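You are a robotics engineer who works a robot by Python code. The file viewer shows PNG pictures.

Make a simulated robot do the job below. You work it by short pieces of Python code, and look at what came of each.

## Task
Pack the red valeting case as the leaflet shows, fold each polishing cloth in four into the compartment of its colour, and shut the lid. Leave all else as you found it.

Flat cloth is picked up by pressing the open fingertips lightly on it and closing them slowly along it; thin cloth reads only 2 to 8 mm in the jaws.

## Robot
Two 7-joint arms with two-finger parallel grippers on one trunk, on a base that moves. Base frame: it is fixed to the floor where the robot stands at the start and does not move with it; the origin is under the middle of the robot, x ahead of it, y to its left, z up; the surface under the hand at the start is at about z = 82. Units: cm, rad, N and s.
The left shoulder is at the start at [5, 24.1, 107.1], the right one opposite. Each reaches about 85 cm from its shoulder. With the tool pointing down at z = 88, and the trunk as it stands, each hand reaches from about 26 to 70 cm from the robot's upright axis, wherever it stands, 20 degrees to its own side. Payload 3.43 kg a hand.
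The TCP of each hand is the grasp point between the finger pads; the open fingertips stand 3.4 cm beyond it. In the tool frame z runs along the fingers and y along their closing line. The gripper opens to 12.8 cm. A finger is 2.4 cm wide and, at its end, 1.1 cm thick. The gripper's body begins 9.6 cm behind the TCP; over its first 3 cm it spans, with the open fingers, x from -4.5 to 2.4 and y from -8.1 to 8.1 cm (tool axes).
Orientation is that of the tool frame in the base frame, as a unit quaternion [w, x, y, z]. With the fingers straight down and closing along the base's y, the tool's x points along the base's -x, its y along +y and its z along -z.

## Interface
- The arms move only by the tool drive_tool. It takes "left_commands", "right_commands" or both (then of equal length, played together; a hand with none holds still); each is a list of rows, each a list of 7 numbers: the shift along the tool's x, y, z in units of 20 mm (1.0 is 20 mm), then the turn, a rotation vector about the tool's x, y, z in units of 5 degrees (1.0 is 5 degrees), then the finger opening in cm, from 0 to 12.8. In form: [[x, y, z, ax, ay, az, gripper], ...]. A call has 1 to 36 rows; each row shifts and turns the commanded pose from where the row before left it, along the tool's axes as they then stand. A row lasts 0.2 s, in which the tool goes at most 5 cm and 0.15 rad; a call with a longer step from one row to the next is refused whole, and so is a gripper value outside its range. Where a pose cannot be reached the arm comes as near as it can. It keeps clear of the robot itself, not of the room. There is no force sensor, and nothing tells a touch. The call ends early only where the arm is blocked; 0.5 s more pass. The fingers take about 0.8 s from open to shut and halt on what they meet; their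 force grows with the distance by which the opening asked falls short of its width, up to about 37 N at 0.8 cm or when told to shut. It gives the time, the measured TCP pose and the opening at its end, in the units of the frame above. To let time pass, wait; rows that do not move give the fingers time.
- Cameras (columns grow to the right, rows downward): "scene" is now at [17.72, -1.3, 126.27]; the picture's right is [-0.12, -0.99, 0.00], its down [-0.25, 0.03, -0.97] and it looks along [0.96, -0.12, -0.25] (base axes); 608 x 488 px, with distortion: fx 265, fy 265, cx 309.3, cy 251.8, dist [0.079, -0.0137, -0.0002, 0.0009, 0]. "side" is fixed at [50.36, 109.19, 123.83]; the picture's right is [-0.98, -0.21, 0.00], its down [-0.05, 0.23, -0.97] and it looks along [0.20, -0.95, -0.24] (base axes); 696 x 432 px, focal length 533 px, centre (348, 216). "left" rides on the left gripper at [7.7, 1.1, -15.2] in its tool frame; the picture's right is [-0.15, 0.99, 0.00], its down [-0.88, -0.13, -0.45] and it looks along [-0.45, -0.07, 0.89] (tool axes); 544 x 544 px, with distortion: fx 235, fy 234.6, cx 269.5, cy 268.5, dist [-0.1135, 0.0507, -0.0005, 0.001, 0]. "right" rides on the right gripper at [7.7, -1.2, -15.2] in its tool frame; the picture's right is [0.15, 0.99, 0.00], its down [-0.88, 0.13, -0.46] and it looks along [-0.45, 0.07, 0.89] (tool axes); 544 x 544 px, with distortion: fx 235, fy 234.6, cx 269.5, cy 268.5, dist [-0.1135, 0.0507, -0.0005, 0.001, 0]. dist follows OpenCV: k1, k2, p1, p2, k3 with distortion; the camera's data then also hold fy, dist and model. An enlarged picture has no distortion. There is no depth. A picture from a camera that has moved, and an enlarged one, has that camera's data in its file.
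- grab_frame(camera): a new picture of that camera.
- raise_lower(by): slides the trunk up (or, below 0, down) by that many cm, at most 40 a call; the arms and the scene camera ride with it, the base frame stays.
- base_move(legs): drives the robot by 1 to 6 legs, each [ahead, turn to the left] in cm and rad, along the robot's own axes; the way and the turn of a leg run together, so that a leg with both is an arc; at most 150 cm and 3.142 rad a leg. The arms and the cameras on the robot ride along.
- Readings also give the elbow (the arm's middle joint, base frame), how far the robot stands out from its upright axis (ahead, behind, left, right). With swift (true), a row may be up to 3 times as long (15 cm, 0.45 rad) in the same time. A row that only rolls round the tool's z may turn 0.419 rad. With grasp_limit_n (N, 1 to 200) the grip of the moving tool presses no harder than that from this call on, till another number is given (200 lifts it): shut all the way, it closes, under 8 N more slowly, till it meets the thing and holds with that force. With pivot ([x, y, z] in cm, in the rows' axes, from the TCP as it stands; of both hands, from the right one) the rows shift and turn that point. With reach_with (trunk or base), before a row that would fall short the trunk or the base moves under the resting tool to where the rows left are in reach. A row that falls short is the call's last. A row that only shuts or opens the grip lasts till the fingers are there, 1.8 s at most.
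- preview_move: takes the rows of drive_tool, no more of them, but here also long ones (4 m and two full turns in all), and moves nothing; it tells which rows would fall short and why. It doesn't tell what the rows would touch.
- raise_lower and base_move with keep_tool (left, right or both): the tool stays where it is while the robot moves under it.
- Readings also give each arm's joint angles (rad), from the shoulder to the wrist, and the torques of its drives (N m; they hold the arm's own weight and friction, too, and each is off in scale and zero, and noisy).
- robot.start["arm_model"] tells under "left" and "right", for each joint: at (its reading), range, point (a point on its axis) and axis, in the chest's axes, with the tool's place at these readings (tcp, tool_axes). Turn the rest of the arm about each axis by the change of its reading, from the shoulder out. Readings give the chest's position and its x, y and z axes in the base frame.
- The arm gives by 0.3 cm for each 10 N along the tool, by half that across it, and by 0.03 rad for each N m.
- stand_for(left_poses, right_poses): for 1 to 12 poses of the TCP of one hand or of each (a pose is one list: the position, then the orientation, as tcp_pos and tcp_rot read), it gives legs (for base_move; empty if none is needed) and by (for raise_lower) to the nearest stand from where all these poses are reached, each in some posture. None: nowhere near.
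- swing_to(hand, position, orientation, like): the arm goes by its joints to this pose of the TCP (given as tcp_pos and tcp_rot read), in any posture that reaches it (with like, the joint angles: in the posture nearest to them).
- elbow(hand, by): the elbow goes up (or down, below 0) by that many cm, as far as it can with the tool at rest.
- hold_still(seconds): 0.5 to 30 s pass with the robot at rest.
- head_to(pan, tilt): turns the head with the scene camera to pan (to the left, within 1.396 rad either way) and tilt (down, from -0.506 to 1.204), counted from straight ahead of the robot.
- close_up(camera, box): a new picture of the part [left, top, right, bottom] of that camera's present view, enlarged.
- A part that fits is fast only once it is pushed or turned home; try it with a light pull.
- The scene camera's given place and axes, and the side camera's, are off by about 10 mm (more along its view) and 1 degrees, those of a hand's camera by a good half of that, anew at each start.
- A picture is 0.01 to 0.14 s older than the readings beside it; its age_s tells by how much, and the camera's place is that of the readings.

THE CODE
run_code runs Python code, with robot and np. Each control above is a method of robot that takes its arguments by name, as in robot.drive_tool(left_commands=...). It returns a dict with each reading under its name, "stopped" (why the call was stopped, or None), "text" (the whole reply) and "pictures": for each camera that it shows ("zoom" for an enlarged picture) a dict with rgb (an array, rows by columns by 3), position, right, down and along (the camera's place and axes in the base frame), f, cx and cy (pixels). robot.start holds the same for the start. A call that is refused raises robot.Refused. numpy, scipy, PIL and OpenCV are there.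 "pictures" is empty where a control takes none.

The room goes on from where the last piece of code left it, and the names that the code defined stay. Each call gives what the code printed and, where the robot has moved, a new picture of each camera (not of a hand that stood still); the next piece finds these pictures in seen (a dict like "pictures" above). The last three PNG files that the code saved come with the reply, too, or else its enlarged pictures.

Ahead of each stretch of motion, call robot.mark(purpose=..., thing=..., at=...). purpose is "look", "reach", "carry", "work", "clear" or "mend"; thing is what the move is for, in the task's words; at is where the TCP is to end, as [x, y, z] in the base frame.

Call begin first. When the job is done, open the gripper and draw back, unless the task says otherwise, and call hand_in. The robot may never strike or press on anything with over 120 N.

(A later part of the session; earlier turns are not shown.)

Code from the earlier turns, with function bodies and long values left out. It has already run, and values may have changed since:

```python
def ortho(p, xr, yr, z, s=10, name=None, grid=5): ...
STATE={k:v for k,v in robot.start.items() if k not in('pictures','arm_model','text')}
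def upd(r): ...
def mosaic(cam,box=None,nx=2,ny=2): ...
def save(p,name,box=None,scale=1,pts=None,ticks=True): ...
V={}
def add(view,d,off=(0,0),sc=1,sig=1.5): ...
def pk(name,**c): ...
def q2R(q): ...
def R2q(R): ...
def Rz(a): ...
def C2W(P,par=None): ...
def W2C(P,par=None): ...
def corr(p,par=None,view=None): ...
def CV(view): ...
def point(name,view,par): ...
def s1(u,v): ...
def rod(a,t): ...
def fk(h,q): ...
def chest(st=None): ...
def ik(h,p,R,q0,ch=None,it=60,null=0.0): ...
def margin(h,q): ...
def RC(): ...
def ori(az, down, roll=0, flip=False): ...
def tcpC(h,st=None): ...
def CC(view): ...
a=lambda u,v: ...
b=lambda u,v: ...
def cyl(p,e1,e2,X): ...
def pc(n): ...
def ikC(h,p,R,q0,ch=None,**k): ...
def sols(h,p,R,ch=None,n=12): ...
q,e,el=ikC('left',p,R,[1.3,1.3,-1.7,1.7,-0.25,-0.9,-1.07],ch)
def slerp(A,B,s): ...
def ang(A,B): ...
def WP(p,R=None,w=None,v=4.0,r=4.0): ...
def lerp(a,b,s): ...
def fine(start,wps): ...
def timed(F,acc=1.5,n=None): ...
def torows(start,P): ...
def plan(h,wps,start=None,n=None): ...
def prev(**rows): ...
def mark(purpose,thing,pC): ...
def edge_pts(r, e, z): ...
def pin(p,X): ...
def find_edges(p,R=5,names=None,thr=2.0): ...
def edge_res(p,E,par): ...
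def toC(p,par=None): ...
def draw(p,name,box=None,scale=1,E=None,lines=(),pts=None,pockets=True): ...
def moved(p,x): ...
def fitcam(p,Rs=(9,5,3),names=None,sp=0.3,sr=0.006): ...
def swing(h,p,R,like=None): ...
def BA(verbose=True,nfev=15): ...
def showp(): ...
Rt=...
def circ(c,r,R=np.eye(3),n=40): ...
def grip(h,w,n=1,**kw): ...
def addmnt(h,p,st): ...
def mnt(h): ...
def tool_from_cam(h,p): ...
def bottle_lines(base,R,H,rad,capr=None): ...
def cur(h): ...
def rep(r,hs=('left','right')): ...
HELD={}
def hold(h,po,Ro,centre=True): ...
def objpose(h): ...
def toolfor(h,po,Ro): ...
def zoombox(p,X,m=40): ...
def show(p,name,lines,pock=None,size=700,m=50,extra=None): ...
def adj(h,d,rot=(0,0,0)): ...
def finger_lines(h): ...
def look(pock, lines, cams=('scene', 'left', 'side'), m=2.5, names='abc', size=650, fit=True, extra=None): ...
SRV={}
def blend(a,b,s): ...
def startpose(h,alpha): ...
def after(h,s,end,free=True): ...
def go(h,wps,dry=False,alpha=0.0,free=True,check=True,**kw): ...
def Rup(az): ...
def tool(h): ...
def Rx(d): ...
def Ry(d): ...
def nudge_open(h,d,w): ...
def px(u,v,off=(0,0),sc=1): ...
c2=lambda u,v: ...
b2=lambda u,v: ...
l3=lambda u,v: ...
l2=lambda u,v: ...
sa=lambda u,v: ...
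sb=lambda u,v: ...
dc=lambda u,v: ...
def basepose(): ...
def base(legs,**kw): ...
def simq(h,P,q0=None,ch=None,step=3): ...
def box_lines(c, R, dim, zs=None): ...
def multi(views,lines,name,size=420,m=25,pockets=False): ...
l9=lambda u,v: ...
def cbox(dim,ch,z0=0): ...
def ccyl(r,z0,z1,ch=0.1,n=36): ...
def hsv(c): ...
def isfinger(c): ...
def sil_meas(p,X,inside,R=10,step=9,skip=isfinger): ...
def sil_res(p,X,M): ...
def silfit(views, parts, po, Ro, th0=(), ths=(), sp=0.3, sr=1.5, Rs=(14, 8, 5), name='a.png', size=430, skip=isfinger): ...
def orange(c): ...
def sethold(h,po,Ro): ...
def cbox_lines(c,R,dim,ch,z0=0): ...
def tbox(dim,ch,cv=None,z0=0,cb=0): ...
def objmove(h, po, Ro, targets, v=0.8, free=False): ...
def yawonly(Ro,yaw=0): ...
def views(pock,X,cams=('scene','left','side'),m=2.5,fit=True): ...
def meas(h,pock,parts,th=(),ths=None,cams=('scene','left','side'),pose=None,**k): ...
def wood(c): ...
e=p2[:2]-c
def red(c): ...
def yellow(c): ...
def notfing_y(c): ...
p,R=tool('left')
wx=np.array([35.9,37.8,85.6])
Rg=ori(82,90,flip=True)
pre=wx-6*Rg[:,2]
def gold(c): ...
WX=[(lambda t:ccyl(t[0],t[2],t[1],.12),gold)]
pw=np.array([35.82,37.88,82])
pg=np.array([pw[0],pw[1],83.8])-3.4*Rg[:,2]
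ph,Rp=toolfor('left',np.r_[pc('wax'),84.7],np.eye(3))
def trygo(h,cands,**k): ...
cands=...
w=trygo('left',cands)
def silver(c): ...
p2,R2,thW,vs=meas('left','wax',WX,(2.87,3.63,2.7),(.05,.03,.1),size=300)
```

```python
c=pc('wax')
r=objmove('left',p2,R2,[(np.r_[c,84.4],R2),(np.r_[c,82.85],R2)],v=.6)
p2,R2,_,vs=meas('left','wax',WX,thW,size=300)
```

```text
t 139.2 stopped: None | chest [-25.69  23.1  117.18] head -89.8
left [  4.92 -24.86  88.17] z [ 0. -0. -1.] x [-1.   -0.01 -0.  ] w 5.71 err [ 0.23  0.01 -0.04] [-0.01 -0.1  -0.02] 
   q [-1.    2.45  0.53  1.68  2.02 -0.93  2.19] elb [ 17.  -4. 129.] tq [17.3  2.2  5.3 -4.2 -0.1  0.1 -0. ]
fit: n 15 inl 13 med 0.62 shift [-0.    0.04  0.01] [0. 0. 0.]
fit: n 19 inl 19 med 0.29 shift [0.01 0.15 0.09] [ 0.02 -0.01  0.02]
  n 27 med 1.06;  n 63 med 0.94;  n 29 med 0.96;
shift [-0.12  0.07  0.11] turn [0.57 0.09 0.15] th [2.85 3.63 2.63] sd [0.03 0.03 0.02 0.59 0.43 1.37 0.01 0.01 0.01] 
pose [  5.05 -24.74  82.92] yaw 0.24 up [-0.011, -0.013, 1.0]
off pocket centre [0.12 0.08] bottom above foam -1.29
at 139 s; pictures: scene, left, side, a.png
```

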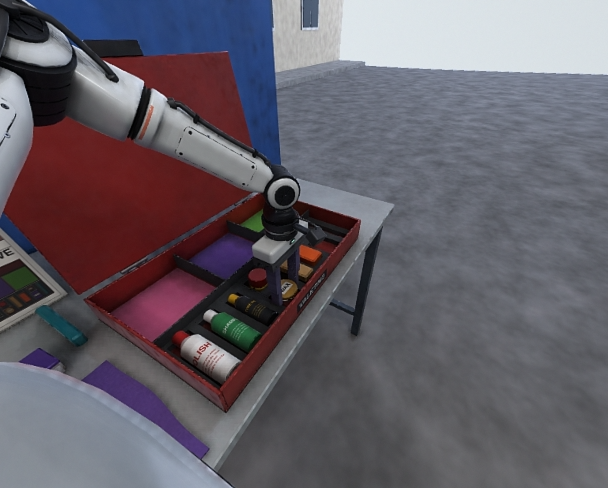

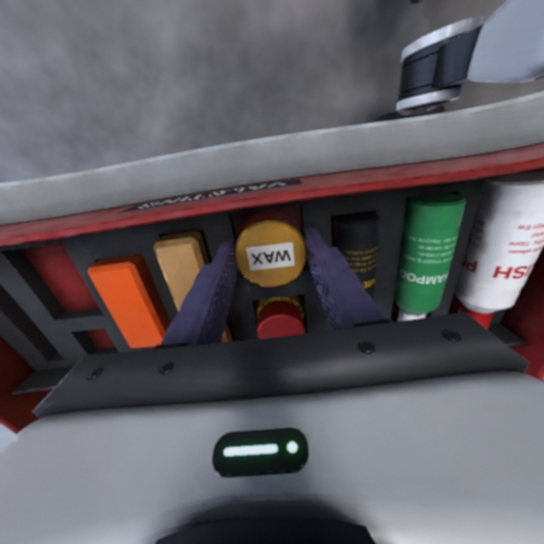

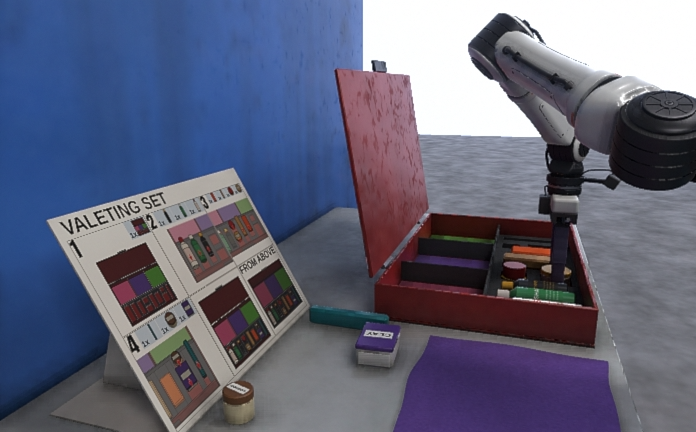

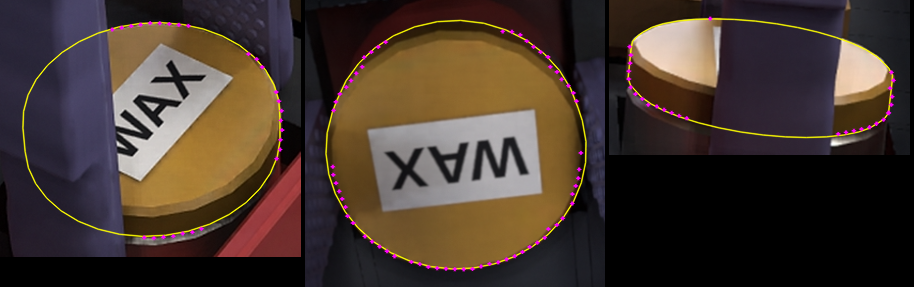

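```python
mark('clear','wax tin',tool('left')[0]+[0,0,8])
r=grip('left',6.5)
p,R=tool('left')
Rg=ori(0,67,flip=True);tip=np.array([38.2,5.15,83.9]);pg=tip-3.4*Rg[:,2];pre=pg-7*Rg[:,2]
mark('reach','teal stick',pre)
cands=[[WP(p+[0,0,8],v=2.5,r=3),WP([a,b,98],slerp(R,Rg,.6),4.5,r=12,v=4),WP(pre-2.5*Rg[:,2],Rg,3.6,v=4,r=2),WP(pre,v=2)] for a,b in((20,-6),(24,-10),(16,0))]
w=trygo('left',cands)
r=go('left',w)
def teal(c):
    h,s,v=hsv(c).T;return (h>170)&(h<205)&(s>.5)&(v>.12)
ST=[(lambda t:tbox(t[:3],t[3],cb=t[3]),teal)]
ps,Rs_,thT,vs=meas('left',None,ST,(14.3,1.95,3.0,.35),(.1,.05,.2,.05),cams=('left','side'),pose=(np.array([40.1,5.15,82]),np.eye(3)),sp=np.array([.5,.5,.01]),sr=np.array([.02,.02,2]),size=400,Rs=(22,12,6))
```

```text
t 139.9 stopped: None | chest [-25.69  23.11 117.18] head -89.8
left [  4.92 -24.88  88.16] z [ 0. -0. -1.] x [-1.   -0.01 -0.  ] w 6.5 err [ 0.23 -0.02 -0.05] [-0.06 -0.1  -0.03] 
   q [-1.    2.45  0.53  1.68  2.02 -0.93  2.19] elb [ 17.  -4. 129.] tq [17.5  1.9  5.4 -2.9 -0.  -0.   0. ]
0 16 every row is in reach
t 143.9 stopped: None | chest [-25.56  23.1  117.35] head -89.8
left [34.1   5.07 93.7 ] z [ 0.39  0.   -0.92] x [-0.92  0.   -0.39] w 3.63 err [-0.04 -0.08  0.23] [ 0.18  0.3  -0.14] 
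   q [ 0.53  2.34 -1.17  2.27  1.35 -0.89  1.87] elb [ 22.  28. 135.] tq [ 0.5  7.3  4.4 -2.7 -0.4 -0.1 -0. ]
  n 88 med 0.48;  n 104 med 0.96;
shift [ 0.15 -0.54  0.1 ] turn [ 0.    0.   -0.11] th [14.25  2.    2.74  0.38] sd [0.03 0.01 0.03 0.02 0.02 0.13 0.07 0.02 0.05 0.05] 
pose [40.25  4.61 82.1 ] yaw -0.11 up [0.0, -0.0, 1.0]
at 144 s; pictures: scene, left, side, a.png
```

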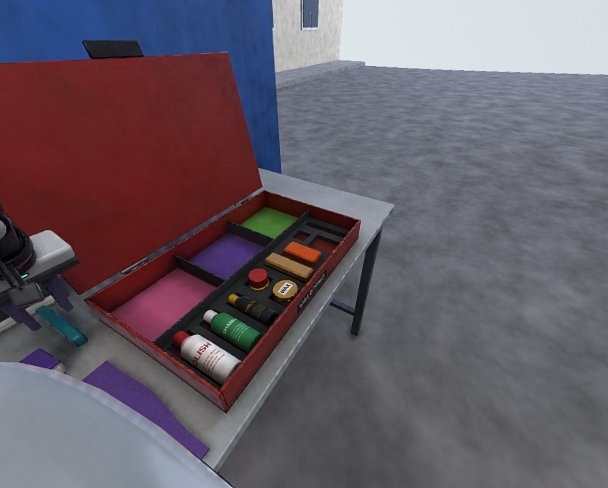

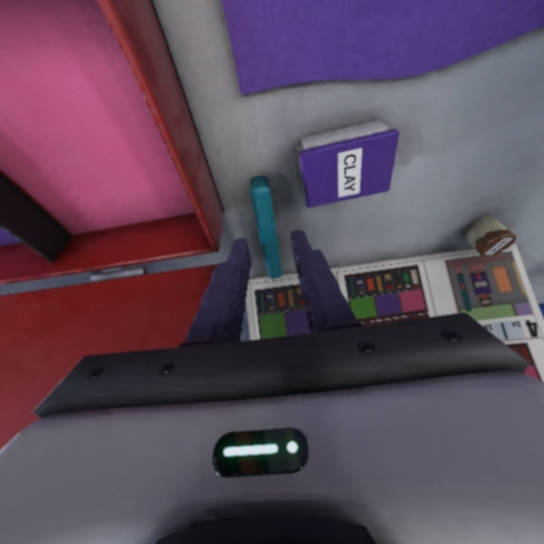

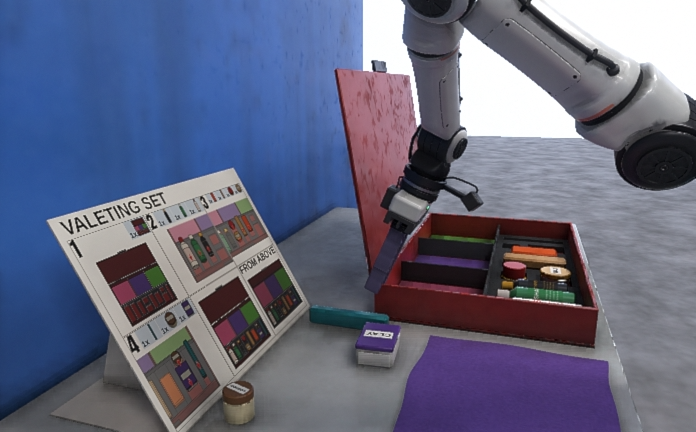

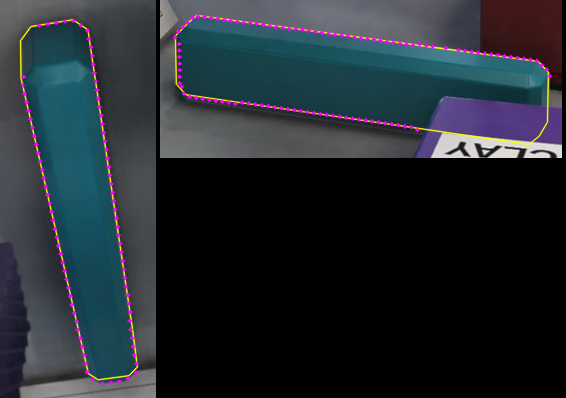

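```python
tip=np.array([38.3,4.62,83.6]);pg=tip-3.4*Rg[:,2]
mark('reach','teal stick',pg)
r=go('left',[WP(pg-4*Rg[:,2],Rg,3.4,v=1.8,r=1.5),WP(pg,v=1.6)],alpha=.9)
r=grip('left',1.0,grasp_limit_n=25)
assert 1.6<STATE['left_width']<2.3
ps=np.array([40.25,4.61,82.1]);hold('left',ps,np.eye(3))
ph,Rp=toolfor('left',np.r_[pc('stick'),84.9],np.eye(3));print(ph)
mark('carry','teal stick',ph)
r=go('left',[WP(pg-9*Rg[:,2],v=2.5,r=4),WP([21,1,101],v=3.5)])
bx,by,bh=basepose();standC=np.array([bx,-3.0,0]);hC=-70
def toStand(p,R,newc,newh):
    bx,by,bh=basepose();Q=Rz(np.radians(bh-newh));return Q@(p-newc)+[bx,by,0],Q@R
pt,Rt=toStand(ph+[0,0,10],Rp,standC,hC);print(pt)
qt,e,el=ikC('left',pt,Rt,[1.6,.4,-1.6,1.0,1.2,-1.5,1.5],null=.03);print(qt,e,W2C(el))
def simswing(h,qt,n=8):
    q0=np.array(STATE[h+'_joint angles']);cp,cR=chest()
    for s in np.linspace(0,1,n+1):
        x,Rx_,pts,axs=fk(h,q0+(qt-q0)*s);print(round(s,2),W2C(cR@x+cp).round(0),'z',(RC().T@cR@Rx_[:,2]).round(1),'wrist',W2C(cR@pts[5]+cp).round(0),'elbow',W2C(cR@pts[3]+cp).round(0))
simswing('left',qt)
```

```text
t 145.6 stopped: None | chest [-25.57  23.1  117.35] head -89.8
left [37.    4.66 86.63] z [ 0.4  -0.   -0.92] x [-0.92 -0.   -0.4 ] w 3.38 err [ 0.03  0.04 -0.1 ] [-0.2  -0.45  0.22] 
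   q [ 0.49  2.13 -1.3   2.12  1.12 -0.81  2.01] elb [ 26.  25. 131.] tq [ 1.4  8.2  4.5 -1.5 -0.4 -0.2  0.1]
t 147.0 stopped: None | chest [-25.56  23.1  117.35] head -89.8
left [36.99  4.67 86.61] z [ 0.4  -0.   -0.92] x [-0.92 -0.   -0.4 ] w 1.91 err [ 0.02  0.05 -0.12] [-0.14 -0.46  0.23] 
   q [ 0.49  2.13 -1.3   2.12  1.12 -0.81  2.01] elb [ 26.  25. 131.] tq [ 1.1  8.2  4.3 -1.8 -0.5 -0.2  0. ]
held [-1.2   0.    5.44]
[  5.91 -53.55  89.41]
9 rows: left hand would fall short: row 9 (row 9: joint 4 at its end (1 is at the shoulder); short by 1.3 cm and 0.0 rad; the last pose is in reach with the trunk moved by -5.0 cm; with reach_with the robot looks for a place from which the rows are in reach)
Traceback (most recent call last):
  File "code71", line 10, in <module>
    r=go('left',[WP(pg-9*Rg[:,2],v=2.5,r=4),WP([21,1,101],v=3.5)])
  File "code32", line 17, in go
    if 'every row is in reach' not in tx: raise RuntimeError('not in reach')
                                          ^^^^^^^^^^^^^^^^^^^^^^^^^^^^^^^^^^
RuntimeError: not in reach
at 147 s; pictures: scene, left, side
```

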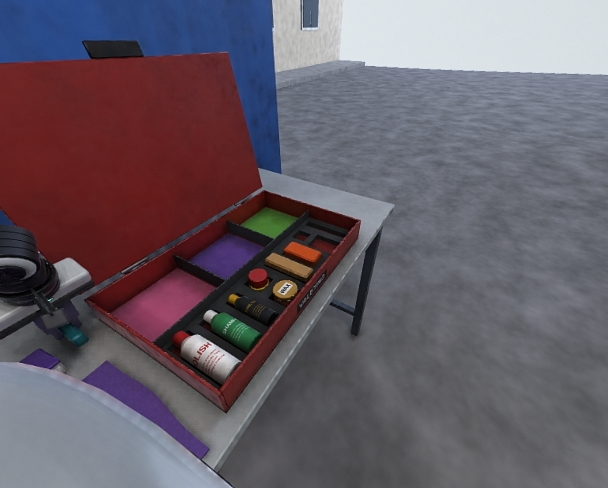

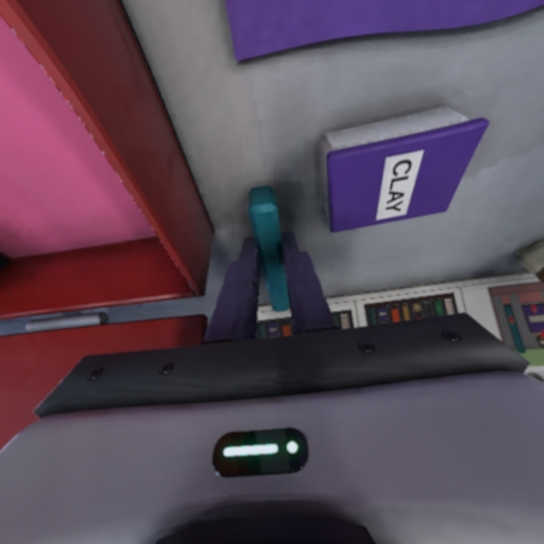

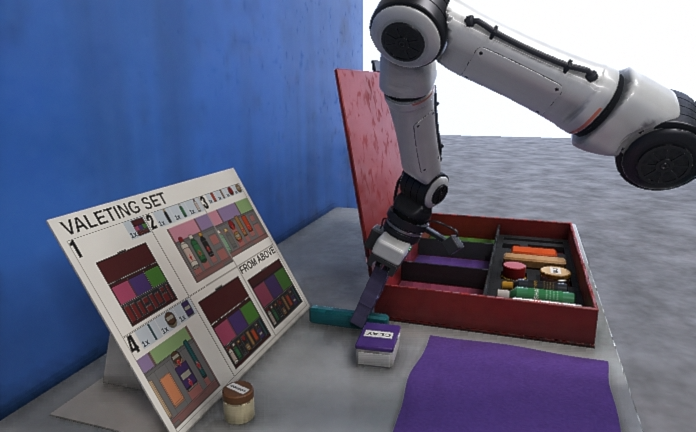

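```python
w=trygo('left',[[WP(pg-9*Rg[:,2],v=2.5,r=4),WP([24,3,100],v=3.5,r=5),WP([17,-9,101],v=3.5)]])
r=go('left',w)
bx,by,bh=basepose();standC=np.array([bx,-3.0,0]);hC=-70
def toStand(p,R,newc,newh):
    bx,by,bh=basepose();Q=Rz(np.radians(bh-newh));return Q@(p-newc)+[bx,by,0],Q@R
pt,Rt=toStand(ph+[0,0,10],Rp,standC,hC);print(pt)
qt,e,el=ikC('left',pt,Rt,[1.6,.4,-1.6,1.0,1.2,-1.5,1.5],null=.03);print(qt,e,W2C(el))
def simswing(h,qt,n=8):
    q0=np.array(STATE[h+'_joint angles']);cp,cR=chest()
    for s in np.linspace(0,1,n+1):
        x,Rx_,pts,axs=fk(h,q0+(qt-q0)*s);print(round(s,2),W2C(cR@x+cp).round(0),'z',(RC().T@cR@Rx_[:,2]).round(1),'wrist',W2C(cR@pts[5]+cp).round(0),'elbow',W2C(cR@pts[3]+cp).round(0))
simswing('left',qt)
go('left',[WP(pt,Rt)],dry=True)
```

```text
0 12 every row is in reach
t 149.8 stopped: None | chest [-25.66  22.99 117.17] head -89.8
left [ 17.1   -8.94 100.96] z [ 0.39  0.   -0.92] x [-0.92 -0.   -0.39] w 1.91 err [ 0.1   0.06 -0.04] [0.24 0.05 0.04] 
   q [-0.16  2.12  0.14  2.28  1.67 -1.47  2.36] elb [ 25.  13. 133.] tq [ 8.5  6.   4.8 -3.3 -0.5 -0.2 -0. ]
[-13.06 -35.26  99.41]
[ 1.68  0.14 -1.63  1.09  1.34 -1.81  2.12] 8.534255819981458e-07 [  1.08 -12.71 120.39]
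0.0 [ 17.  -9. 101.] z [ 0.4  0.  -0.9] wrist [  8.  -9. 123.] elbow [ 25.  14. 133.]
0.12 [ 21. -10.  99.] z [ 0.2 -0.  -1. ] wrist [ 15. -10. 122.] elbow [ 28.  17. 126.]
0.25 [ 21. -12.  95.] z [ 0. -0. -1.] wrist [ 20. -12. 118.] elbow [ 29.  17. 119.]
0.38 [ 17. -15.  90.] z [-0.1  0.  -1. ] wrist [ 20. -16. 113.] elbow [ 29.  13. 112.]
0.5 [ 11. -19.  87.] z [-0.2  0.1 -1. ] wrist [ 16. -21. 110.] elbow [ 26.   7. 108.]
0.62 [  3. -24.  86.] z [-0.2  0.1 -1. ] wrist [  8. -27. 109.] elbow [ 21.   0. 107.]
0.75 [ -4. -28.  88.] z [-0.1  0.1 -1. ] wrist [ -2. -31. 112.] elbow [ 16.  -7. 109.]
0.88 [ -9. -32.  92.] z [ 0.1  0.  -1. ] wrist [-12. -33. 116.] elbow [  9. -11. 114.]
1.0 [-13. -35.  99.] z [ 0.4 -0.1 -0.9] wrist [-22. -32. 121.] elbow [  1. -13. 120.]
13 rows: left hand would fall short: row 8, 9, 10, 11, 12, 13 (row 8: joint 1, 2 at its end (1 is at the shoulder); short by 0.8 cm and 0.0 rad; another posture of the arm reaches the last pose; with reach_with the robot looks for a place from which the rows are in reach)
at 150 s; pictures: scene, left, side
```

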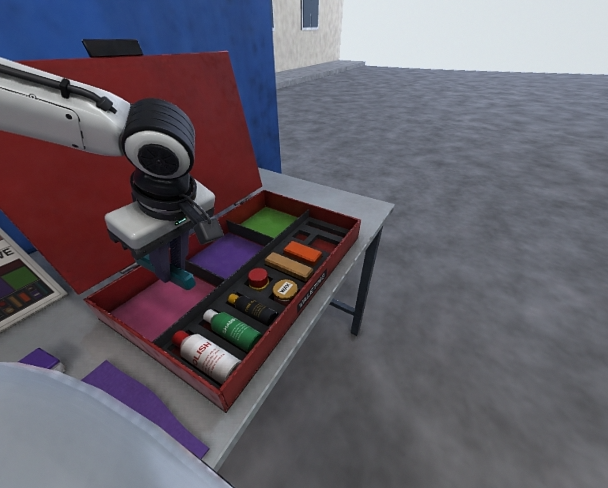

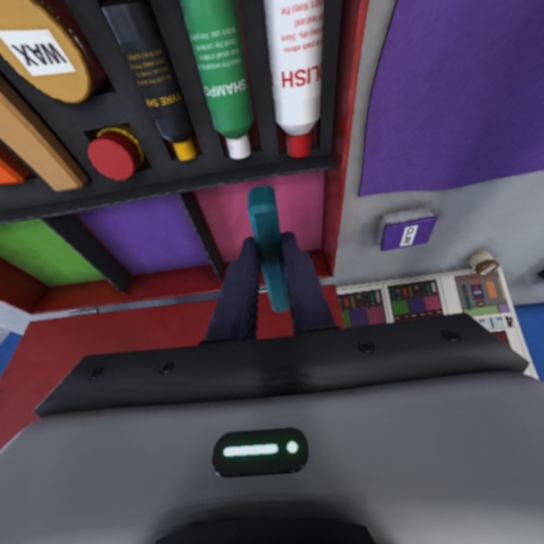

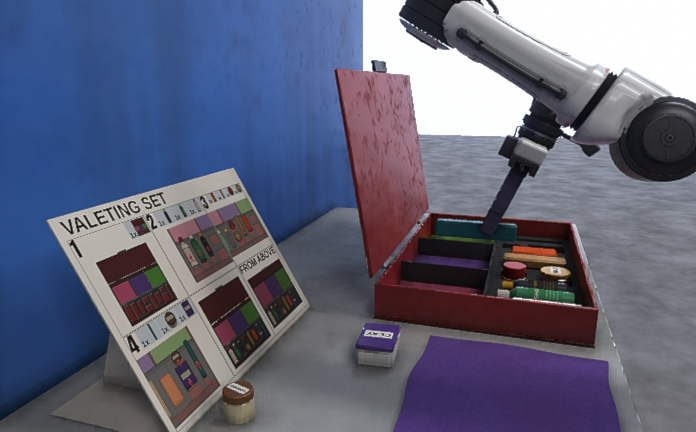

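```python
def swingstat(h,qt):
    q0=np.array(STATE[h+'_joint angles']);cp,cR=chest();Z=[];U=[];T=[]
    for s in np.linspace(0,1,21):
        x,Rx_,pts,axs=fk(h,q0+(qt-q0)*s);X=W2C(cR@x+cp);Rr=RC().T@cR@Rx_;t,Rh=HELD[h];ends=X+Rr@t+np.array([[7,0,0],[-7,0,0]])@(Rr@Rh).T
        Z.append(X[2]);U.append(ends[:,0].max());T.append(ends[:,2].min())
    return 'tcp min z %.1f, stick min z %.1f, max u %.1f'%(min(Z),min(T),max(U))
p,R=tool('left')
for tp in ([14,-16,104],[14,-16,108],[10,-22,108],[17,-10,104]):
    for q0 in ([1.3,1.2,-1.3,2.1,1.4,-1.7,2.3],[2.0,1.1,-2.0,2.1,1.5,-1.6,2.3],[2.5,1.1,-2.4,2.1,1.7,-1.4,2.3]):
        qt,e,el=ikC('left',tp,R,q0);print(tp,qt,round(e,2),W2C(el).round(0),swingstat('left',qt))
```

```text
[14, -16, 104] [ 1.9   1.16 -1.67  2.02  1.5  -2.    2.36] 0.0 [ 26.   5. 122.] tcp min z 97.1, stick min z 89.8, max u 30.4
[14, -16, 104] [ 2.16  1.13 -1.98  2.02  1.57 -1.88  2.37] 0.0 [ 26.   5. 125.] tcp min z 96.1, stick min z 88.3, max u 29.9
[14, -16, 104] [ 2.53  0.99 -2.46  2.02  1.7  -1.65  2.35] 0.0 [ 24.   7. 131.] tcp min z 94.3, stick min z 85.3, max u 28.9
[14, -16, 108] [ 2.15  1.12 -1.85  1.98  1.61 -2.    2.33] 0.0 [ 26.   5. 125.] tcp min z 98.1, stick min z 90.3, max u 30.1
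[14, -16, 108] [ 2.22  1.11 -1.94  1.98  1.63 -1.96  2.33] 0.0 [ 25.   5. 126.] tcp min z 97.7, stick min z 89.8, max u 29.9
[14, -16, 108] [ 2.6   0.97 -2.42  1.98  1.77 -1.73  2.3 ] 0.0 [ 23.   7. 132.] tcp min z 95.8, stick min z 86.8, max u 28.9
[10, -22, 108] [ 2.    0.9  -1.74  1.75  1.58 -1.98  2.34] 0.0 [ 22.  -1. 126.] tcp min z 96.4, stick min z 88.1, max u 29.9
[10, -22, 108] [ 2.14  0.88 -1.93  1.75  1.65 -1.89  2.34] 0.0 [ 21.  -0. 128.] tcp min z 95.7, stick min z 87.1, max u 29.5
[10, -22, 108] [ 2.45  0.74 -2.37  1.75  1.85 -1.63  2.29] 0.0 [ 18.   2. 135.] tcp min z 94.0, stick min z 84.3, max u 28.5
[17, -10, 104] [ 2.17  1.37 -1.9   2.22  1.53 -2.    2.33] 0.0 [ 28.  11. 121.] tcp min z 98.4, stick min z 91.4, max u 30.9
[17, -10, 104] [ 2.24  1.36 -1.98  2.22  1.53 -1.98  2.33] 0.0 [ 28.  11. 122.] tcp min z 98.1, stick min z 91.1, max u 30.8
[17, -10, 104] [ 2.72  1.26 -2.53  2.22  1.61 -1.82  2.33] 0.0 [ 28.  12. 126.] tcp min z 96.2, stick min z 88.2, max u 30.1
at 150 s; pictures: none, as the robot has not moved
```

```python
mark('carry','teal stick',ph)
Rv=ori(0,80,flip=True)
w=trygo('left',[[WP([18,-8,107],Rv,v=3)]])
r=go('left',w)
p,R=tool('left')
for tp in ([14,-16,108],[14,-16,111],[12,-22,110]):
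    for q0 in ([1.6,1.2,-1.5,2.1,1.4,-1.7,2.3],[2.0,1.1,-1.9,2.1,1.5,-1.6,2.3]):
        qt,e,el=ikC('left',tp,ori(0,85,flip=True),q0);print(tp,qt,round(e,2),W2C(el).round(0),swingstat('left',qt))
```

```text
0 4 every row is in reach
t 151.0 stopped: None | chest [-25.66  23.01 117.17] head -89.8
left [ 17.86  -8.1  107.05] z [ 0.17  0.   -0.99] x [-0.99  0.   -0.17] w 1.91 err [-0.14 -0.1   0.05] [ 0.12  0.29 -0.13] 
   q [ 0.23  1.98  0.    2.13  1.89 -1.64  2.07] elb [ 27.  19. 130.] tq [ 6.   7.7  6.1 -4.1 -0.2 -0.1 -0. ]
[14, -16, 108] [ 1.8   1.26 -1.37  1.87  1.7  -2.    2.2 ] 0.0 [ 27.   7. 120.] tcp min z 103.9, stick min z 95.1, max u 27.5
[14, -16, 108] [ 2.18  1.25 -1.82  1.87  1.77 -1.88  2.18] 0.0 [ 27.   8. 123.] tcp min z 102.9, stick min z 93.6, max u 27.3
[14, -16, 111] [ 2.1   1.23 -1.64  1.82  1.79 -1.99  2.18] 0.0 [ 27.   7. 123.] tcp min z 104.3, stick min z 95.2, max u 27.4
[14, -16, 111] [ 2.22  1.22 -1.79  1.82  1.81 -1.94  2.17] 0.0 [ 27.   8. 124.] tcp min z 104.0, stick min z 94.7, max u 27.3
[12, -22, 110] [ 2.03  1.05 -1.67  1.63  1.74 -1.9   2.15] 0.0 [ 24.   3. 125.] tcp min z 102.6, stick min z 93.1, max u 27.3
[12, -22, 110] [ 2.14  1.04 -1.82  1.63  1.79 -1.85  2.13] 0.0 [ 24.   3. 126.] tcp min z 102.2, stick min z 92.5, max u 27.1
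at 151 s; pictures: scene, left, side
```

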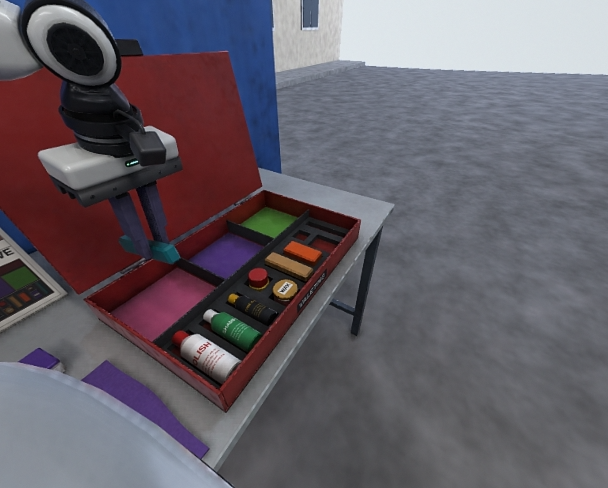

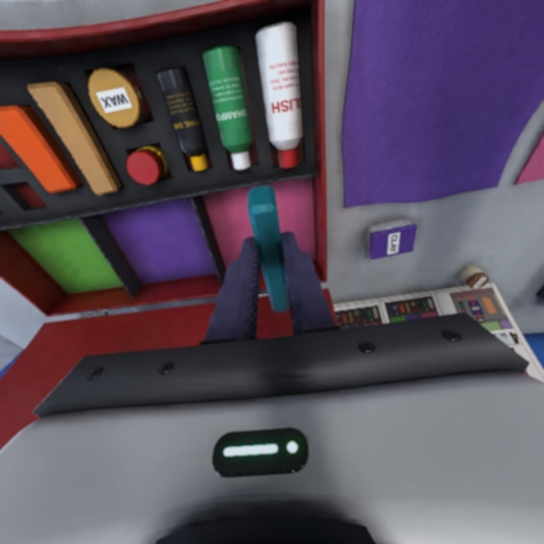

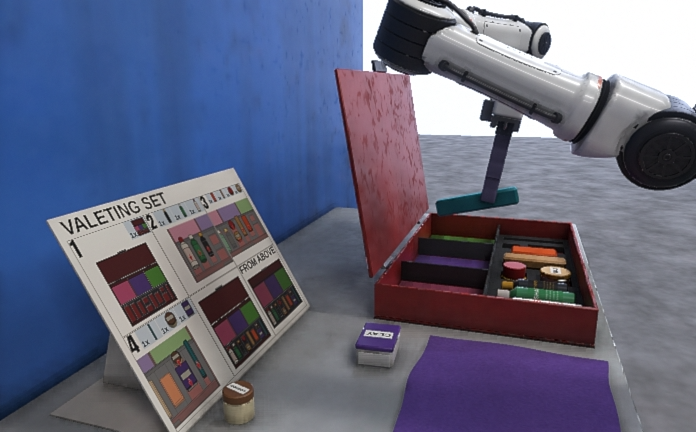

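```python
Rs5=ori(0,85,flip=True);qt,e,el=ikC('left',[14,-16,109],Rs5,[2.0,1.2,-1.65,1.9,1.7,-1.9,2.2]);print(qt)
r=swing('left',[14,-16,109],Rs5,qt);SRV['left']=(np.array([14,-16,109.]),Rs5)
assert STATE['left_joint angles'][0]>1.2
pt,Rt=toStand(ph+[2,0,10],Rp,standC,hC)
w=trygo('left',[[WP(pt,Rt)]]);r=go('left',w)
bx,by,bh=basepose()
r=base([[by+3.0,0],[0,np.radians(hC-bh)]])
upd(robot.head_to(pan=0.15,tilt=0.75))
w=trygo('left',[[WP(ph+[0,0,5],Rp,v=2.5,r=2),WP(ph,v=1.5)]]);r=go('left',w)
p2,R2,thT2,vs=meas('left','stick',ST,thT,(.08,.03,.1,.04),size=400)
```

```text
[ 2.04  1.25 -1.62  1.86  1.76 -1.95  2.19]
t 155.2 stopped: None | chest [-25.69  23.07 117.25] head -89.8
left [ 14.02 -16.06 109.  ] z [ 0.09 -0.   -1.  ] x [-1.   -0.   -0.09] w 1.91 err [ 0.02 -0.06 -0.  ] [-0.27 -0.05  0.06] 
   q [ 2.03  1.25 -1.61  1.86  1.75 -1.95  2.19] elb [ 27.   8. 122.] tq [11.7 -4.1  6.8 -2.4 -0.  -0.1 -0. ]
0 11 every row is in reach
t 157.9 stopped: None | chest [-25.68  23.08 117.2 ] head -89.8
left [-11.12 -35.94  99.52] z [ 0.37 -0.13 -0.92] x [-0.87  0.31 -0.39] w 1.91 err [ 0.09 -0.09  0.11] [0.08 0.19 0.06] 
   q [ 1.76  0.18 -1.78  1.1   1.47 -1.71  2.11] elb [  2. -12. 123.] tq [23.1  0.2  5.9 -1.8 -0.5 -0.1  0. ]
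t 161.0 stopped: None | chest [-25.57  -3.03 117.18] head -70.5
left [  7.78 -53.62  99.52] z [ 0.4   0.   -0.91] x [-0.91 -0.   -0.4 ] w 1.91  
   q [ 1.76  0.17 -1.78  1.09  1.47 -1.72  2.11] elb [ 12. -27. 123.] tq [23.1  0.5  5.6 -2.2 -0.6 -0.2  0. ]
[64.5, 28.0, 34.3, 52.4]
0 7 every row is in reach
t 164.1 stopped: None | chest [-25.66  -3.08 117.11] head -70.4
left [  5.82 -53.43  89.46] z [ 0.4  -0.   -0.92] x [-0.92 -0.01 -0.4 ] w 1.91 err [-0.09  0.12  0.05] [-0.15  0.16  0.09] 
   q [ 1.61  0.13 -1.85  1.09  1.4  -1.58  2.21] elb [ 11. -28. 118.] tq [21.6  0.2  5.7 -1.7 -0.6 -0.2  0.1]
fit: n 32 inl 31 med 0.5 shift [ 0.02  0.05 -0.01] [ 0.05 -0.03  0.  ]
fit: n 27 inl 27 med 0.24 shift [0.07 0.13 0.05] [ 0.02 -0.03 -0.  ]
  n 82 med 0.53;  n 43 med 0.39;  n 85 med 0.42;
shift [0.13 0.1  0.36] turn [ 0.19  0.37 -0.12] th [14.27  1.98  2.2   0.  ] sd [0.03 0.02 0.02 0.69 0.14 0.14 0.05 0.02 0.04 0.03] 
pose [  9.19 -53.34  85.3 ] yaw -0.03 up [0.009, -0.001, 1.0]
off pocket centre [0.03 0.21] bottom above foam 1.10
at 164 s; pictures: scene, right, left, side, a.png
```

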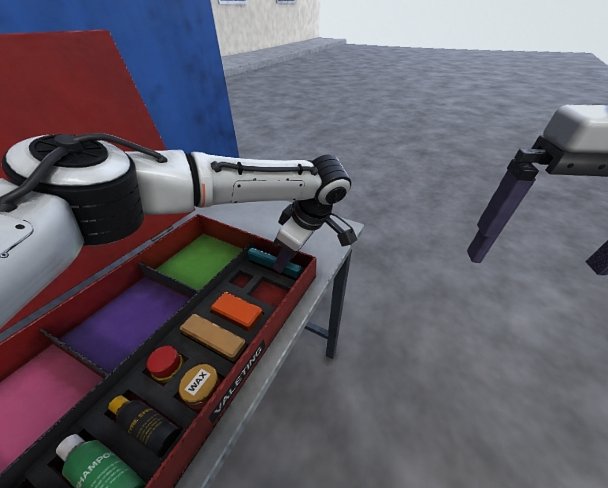

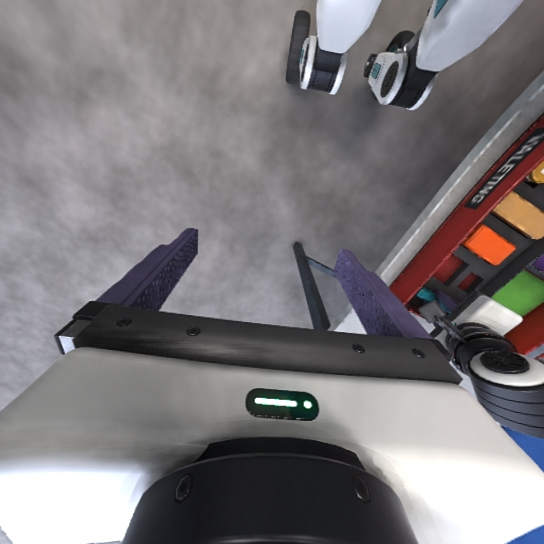

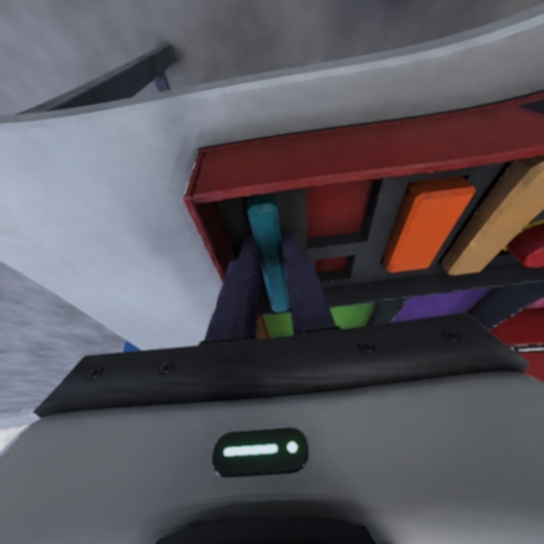

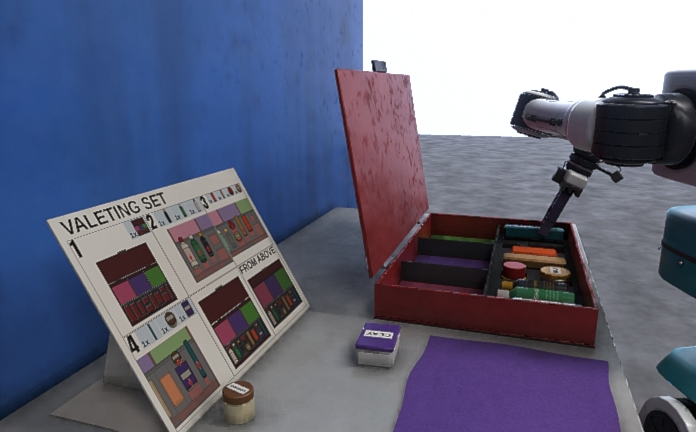

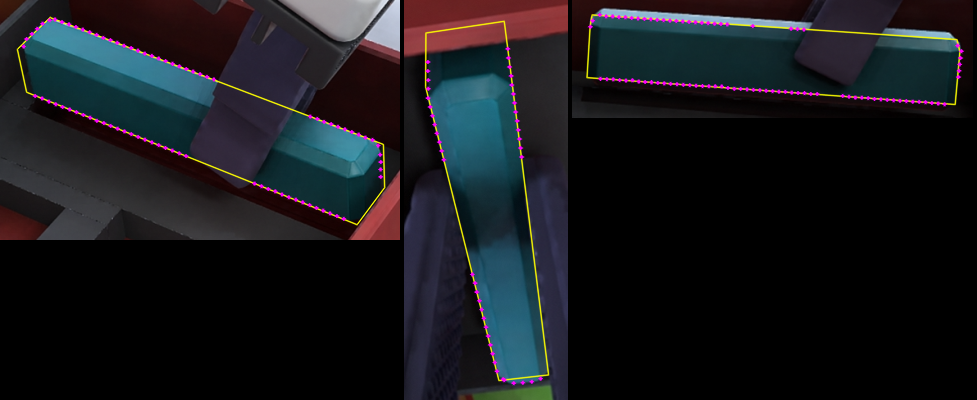

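```python
def teal(c):
    h,s,v=hsv(c).T;return (h>165)&(h<222)&(((s>.45)&(v>.08))|((s>.1)&(v>.5)))
ST=[(lambda t:tbox((t[0],t[1],t[2]-t[4]),t[3],z0=t[4]),teal)]
po,Ro=objpose('left')
p2,R2,thT2=silfit(vs,ST,po,Ro,(14.3,1.98,2.8,.38,.3),(.05,.02,.05,.01,.1),sr=np.array([.3,.7,1.5]),size=400)
print(p2[:2]-pc('stick'))
```

```text
n 98 med 0.02;  n 41 med 0.03;  n 118 med 0.25;
shift [0.1  0.09 0.14] turn [-0.06  0.22  0.03] th [14.33  1.99  2.82  0.38  0.23] sd [0.01 0.01 0.06 0.29 0.11 0.11 0.03 0.02 0.06 0.01 0.06] 
pose [  9.16 -53.34  85.08] yaw 0.12 up [0.007, 0.004, 1.0]
[-0.    0.21]
at 164 s; pictures: a.png
```

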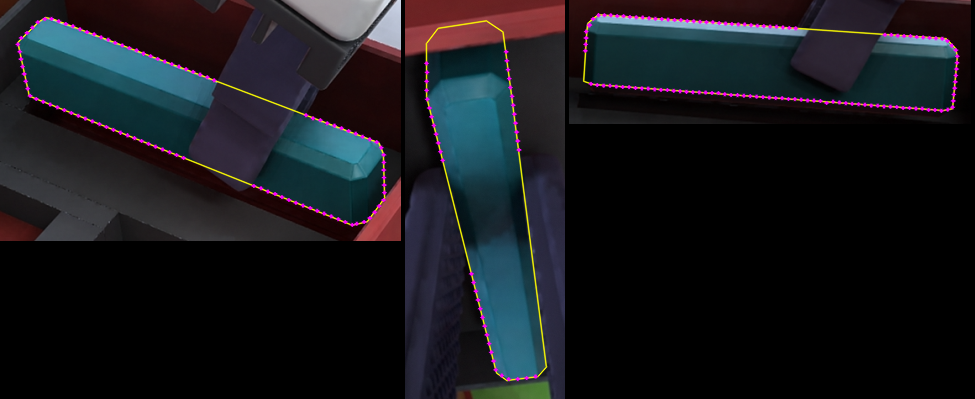

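```python
c=pc('stick')
r=objmove('left',p2,R2,[(np.r_[c,84.4],yawonly(R2))])
p2,R2,_,vs=meas('left','stick',ST,thT2,name='b.png',size=250,sr=np.array([.3,.7,1.5]))
assert np.abs(p2[:2]-c).max()<.2
r=objmove('left',p2,R2,[(np.r_[c,84.3],yawonly(R2)),(np.r_[c,83.48],yawonly(R2))],v=.5)
po,Ro=objpose('left');print(po)
LK=look('stick',cbox_lines(po,Ro,thT2[:3],.38)[:2],cams=('scene','side'),size=500,names='ac')
```

```text
t 164.9 stopped: None | chest [-25.65  -3.07 117.11] head -70.4
left [  5.76 -53.8   88.72] z [ 0.4  -0.   -0.92] x [-0.92 -0.   -0.4 ] w 1.91 err [-0.06 -0.17 -0.06] [ 0.13 -0.04  0.03] 
   q [ 1.59  0.11 -1.85  1.05  1.39 -1.57  2.19] elb [ 11. -28. 117.] tq [22.6 -0.8  5.7 -2.5 -0.6 -0.1  0. ]
fit: n 32 inl 32 med 0.39 shift [ 0.01  0.06 -0.01] [ 0.05 -0.03  0.  ]
fit: n 32 inl 32 med 0.44 shift [0.1  0.26 0.03] [ 0.01 -0.01 -0.03]
  n 87 med 0.06;  n 36 med 0.48;  n 109 med 0.41;
shift [ 0.05  0.06 -0.02] turn [ 0.18 -0.03  0.07] th [14.33  1.99  2.81  0.38  0.23] sd [0.02 0.02 0.01 0.41 0.11 0.12 0.01 0.01 0.01 0.01 0.01] 
pose [  9.16 -53.65  84.32] yaw 0.11 up [0.005, -0.002, 1.0]
off pocket centre [-0.  -0.1] bottom above foam 0.12
t 165.5 stopped: None | chest [-25.65  -3.09 117.11] head -70.4
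left [  5.85 -53.73  88.04] z [ 0.4  -0.01 -0.92] x [-0.92  0.   -0.4 ] w 1.91 err [ 0.09 -0.04  0.16] [-0.03  0.06 -0.45] 
   q [ 1.58  0.11 -1.86  1.06  1.38 -1.55  2.19] elb [ 11. -28. 117.] tq [22.3 -0.3  5.6 -1.8 -0.5 -0.2 -0. ]
[  9.25 -53.61  83.64]
fit: n 26 inl 26 med 0.3 shift [ 0.03  0.03 -0.02] [ 0.09 -0.04 -0.01]
a.png off [33, 66] sc 0.92
c.png off [32, 96] sc 0.79
at 166 s; pictures: scene, left, side, b.png, a.png, c.png
```

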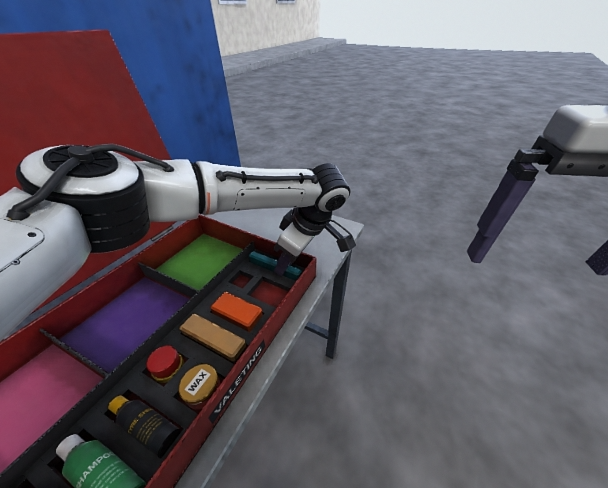

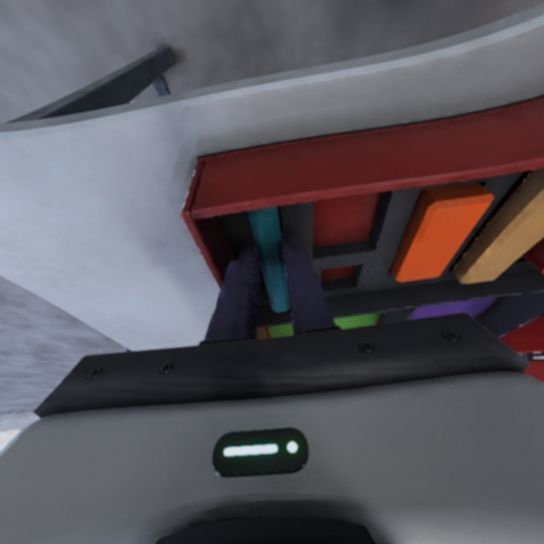

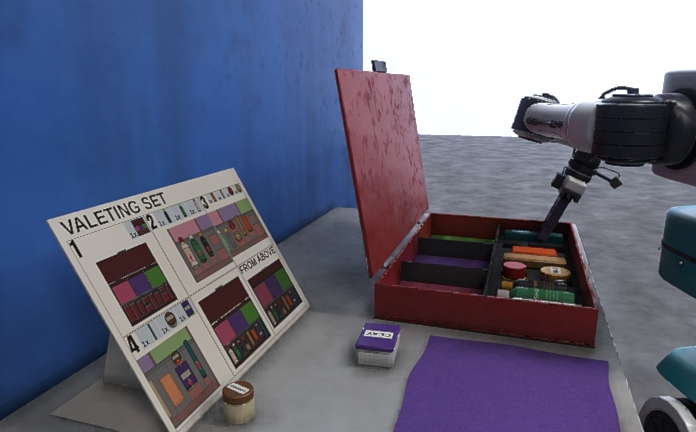

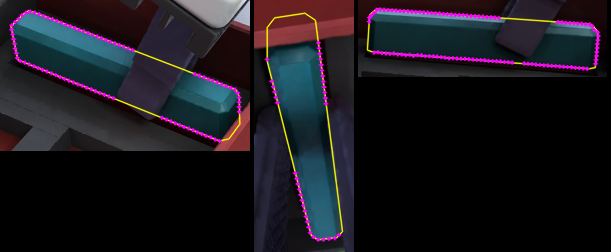

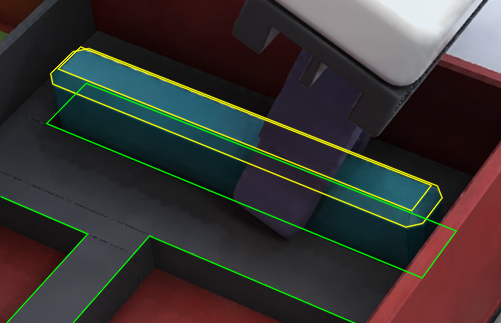

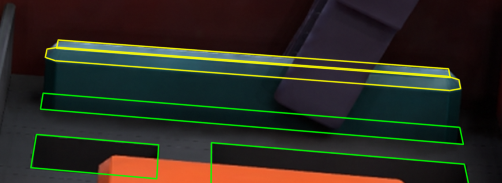

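```python
mark('clear','teal stick',tool('left')[0]+[-2,0,8])
r=grip('left',2.8)
LK=look('stick',cbox_lines(np.r_[c,82.8],np.eye(3),thT2[:3],.38)[:2],cams=('side',),size=450,names='c')
p,R=tool('left')
Rg=ori(71,90,flip=True);pre=np.array([45.4,34.2,92])
mark('reach','leather jar',pre)
w=trygo('left',[[WP(p+[-1,0,9],v=3,r=4),WP([18,-26,99],slerp(R,Rg,.3),4,r=14,v=4.3),WP([25,-2,98],slerp(R,Rg,.55),5,r=10,v=4.3),WP([38,20,95],slerp(R,Rg,.8),r=10,v=4.3),WP(pre+[-1,-2,1],Rg,5.5,v=4.3,r=2),WP(pre,v=2)]])
r=go('left',w)
def brown(c):
    h,s,v=hsv(c).T;return (h>8)&(h<35)&(s>.33)&(v>.12)&(v<.7)
LE=[(lambda t:ccyl(t[0],t[2],t[1],.12),brown)]
pl,Rl_,thL,vs=meas('left',None,LE,(1.98,4.05,3.0),(.05,.02,.1),cams=('left',),pose=(np.array([45.4,34.2,82]),np.eye(3)),sp=np.array([.5,.5,.01]),sr=.02,size=300,Rs=(22,12,6))
```

```text
t 166.4 stopped: None | chest [-25.66  -3.08 117.11] head -70.4
left [  5.85 -53.73  88.05] z [ 0.4  -0.01 -0.92] x [-0.92  0.   -0.4 ] w 2.8 err [ 0.09 -0.03  0.17] [-0.04  0.06 -0.45] 
   q [ 1.58  0.11 -1.86  1.06  1.38 -1.55  2.19] elb [ 11. -28. 117.] tq [22.  -0.4  5.4 -1.6 -0.4 -0.3 -0. ]
c.png off [32, 109] sc 0.71
0 28 every row is in reach
t 172.9 stopped: None | chest [-25.62  -2.98 117.56] head -70.4
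left [45.88 34.   92.19] z [-0. -0. -1.] x [-0.33 -0.95  0.  ] w 5.37 err [ 0.48 -0.2   0.19] [-0.03  0.03 -0.03] 
   q [ 1.69  2.24 -1.56  0.8   1.45 -1.59  1.02] elb [ 17.  26. 115.] tq [-9.4 -2.3  4.8  1.2 -0.  -0.   0. ]
  n 82 med 0.49;
shift [ 0.16 -0.24 -0.  ] turn [ 0.  0. -0.] th [1.97 4.05 3.8 ] sd [0.01 0.02 0.01 0.02 0.02 0.02 0.01 0.02 0.1 ] 
pose [45.56 33.96 82.  ] yaw -0.00 up [0.0, -0.0, 1.0]
at 173 s; pictures: scene, left, side, c.png, a.png
```

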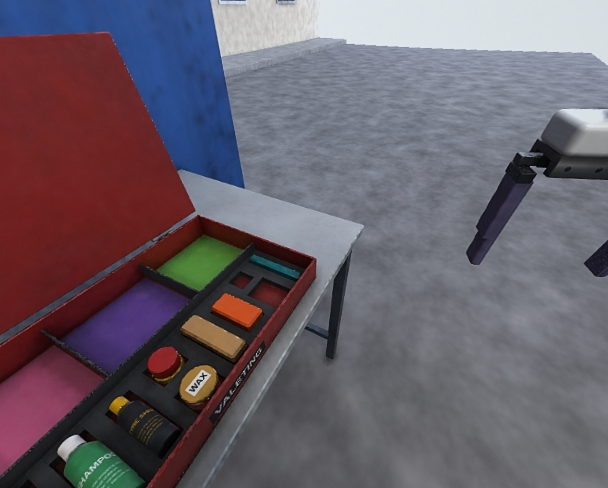

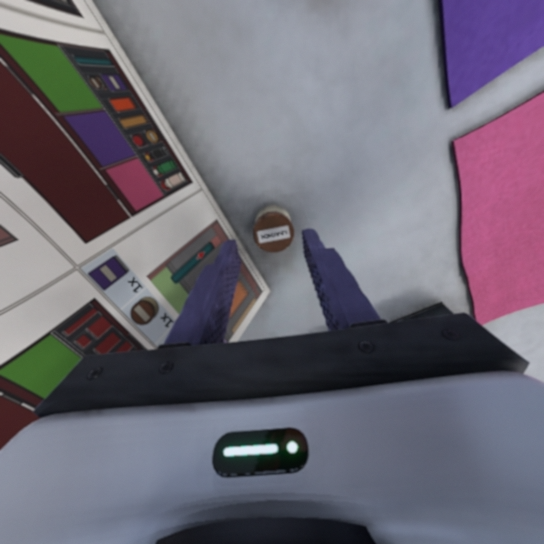

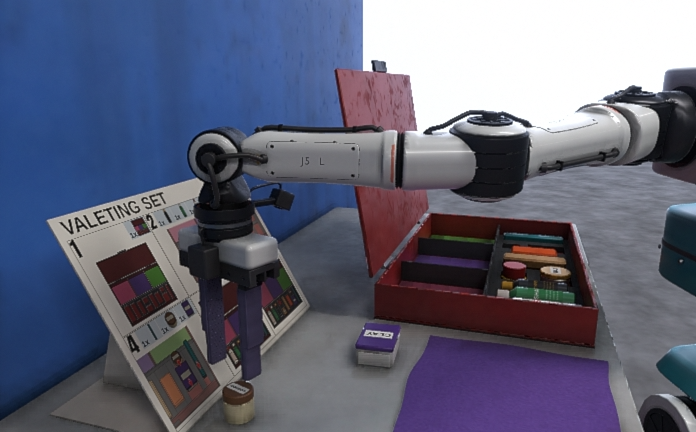

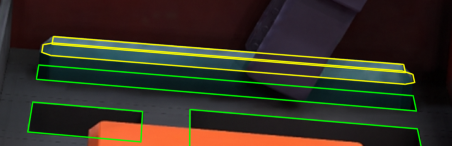

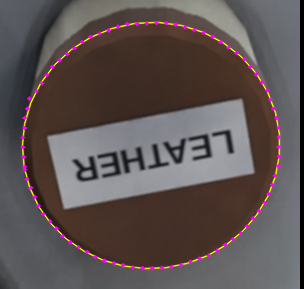

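```python
pg=np.array([pl[0],pl[1],84.0])-3.4*Rg[:,2]
mark('reach','leather jar',pg)
r=go('left',[WP(pg+[0,0,3],Rg,5.3,v=1.6,r=1),WP(pg,v=1.6)],alpha=.9)
r=grip('left',2.9,grasp_limit_n=25)
assert 3.5<STATE['left_width']<4.3
SRV['left']=blend(SRV['left'],tool('left'),.6)
hold('left',pl,Rz(np.radians(71)))
ph,Rp=toolfor('left',np.r_[pc('leath'),84.8],np.eye(3));print(ph)
mark('carry','leather jar',ph)
w=trygo('left',[[WP(pg+[-.5,-.5,6],v=2.5,r=3),WP([37,20,97],slerp(Rg,Rp,.2),r=10,v=4.3),WP([25,-2,99],slerp(Rg,Rp,.5),r=10,v=4.3),WP([18,-26,100],slerp(Rg,Rp,.8),r=10,v=4.3),WP(ph+[0,0,9],Rp,v=4.3,r=4),WP(ph,v=2)]])
r=go('left',w)
def cream(c):
    h,s,v=hsv(c).T;return (h>25)&(h<70)&(s>.1)&(s<.5)&(v>.15)
LE=[(lambda t:np.vstack([ccyl(t[0],t[2],t[1],.12),ccyl(t[3],0,t[2],.1)]),lambda c:brown(c)|cream(c))]
p2,R2,thL,vs=meas('left','leath',LE,(1.98,4.05,3.0,1.92),(.03,.05,.1,.04),size=300)
```

```text
t 174.3 stopped: None | chest [-25.62  -2.98 117.56] head -70.4
left [45.58 33.89 87.3 ] z [-0. -0. -1.] x [-0.33 -0.95  0.  ] w 5.29 err [ 0.02 -0.07 -0.1 ] [-0.02  0.14 -0.05] 
   q [ 1.81  2.25 -1.7   0.79  1.43 -1.51  1.02] elb [ 17.  25. 113.] tq [-9.4 -3.3  5.1  1.   0.  -0.   0. ]
t 175.4 stopped: None | chest [-25.62  -2.98 117.56] head -70.4
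left [45.58 33.89 87.29] z [-0. -0. -1.] x [-0.33 -0.95  0.  ] w 3.86 err [ 0.02 -0.07 -0.11] [-0.03  0.14 -0.05] 
   q [ 1.81  2.25 -1.7   0.79  1.43 -1.51  1.02] elb [ 17.  25. 113.] tq [-9.4 -3.6  5.   0.8 -0.1 -0.  -0. ]
held [-0.07  0.    5.29]
[ 14.29 -46.88  90.09]
0 28 every row is in reach
t 181.8 stopped: None | chest [-25.48  -2.97 117.26] head -70.4
left [ 13.86 -46.9   89.87] z [ 0.  0. -1.] x [-1.  0. -0.] w 3.86 err [-0.43 -0.02 -0.22] [ 0.01 -0.13 -0.06] 
   q [ 1.42  0.63 -1.45  1.36  1.44 -1.58  1.95] elb [ 23. -19. 113.] tq [20.9  0.2  7.2  0.7 -0.  -0.1 -0. ]
fit: n 19 inl 18 med 0.16 shift [ 0.03  0.02 -0.02] [ 0.06 -0.03  0.02]
fit: n 10 inl 10 med 0.31 shift [-0.   -0.03  0.01] [-0.01  0.   -0.  ]
  n 35 med 2.79;  n 60 med 0.98;  n 42 med 0.62;
shift [ 0.09 -0.08 -0.  ] turn [-1.59  0.12  0.32] th [1.98 3.98 3.01 1.92] sd [0.02 0.02 0.02 0.51 0.44 1.52 0.02 0.05 0.1  0.01] 
pose [ 14.02 -46.96  84.57] yaw 0.26 up [-0.0, 0.027, 1.0]
off pocket centre [-0.32 -0.09] bottom above foam 0.37
at 182 s; pictures: scene, left, side, a.png
```

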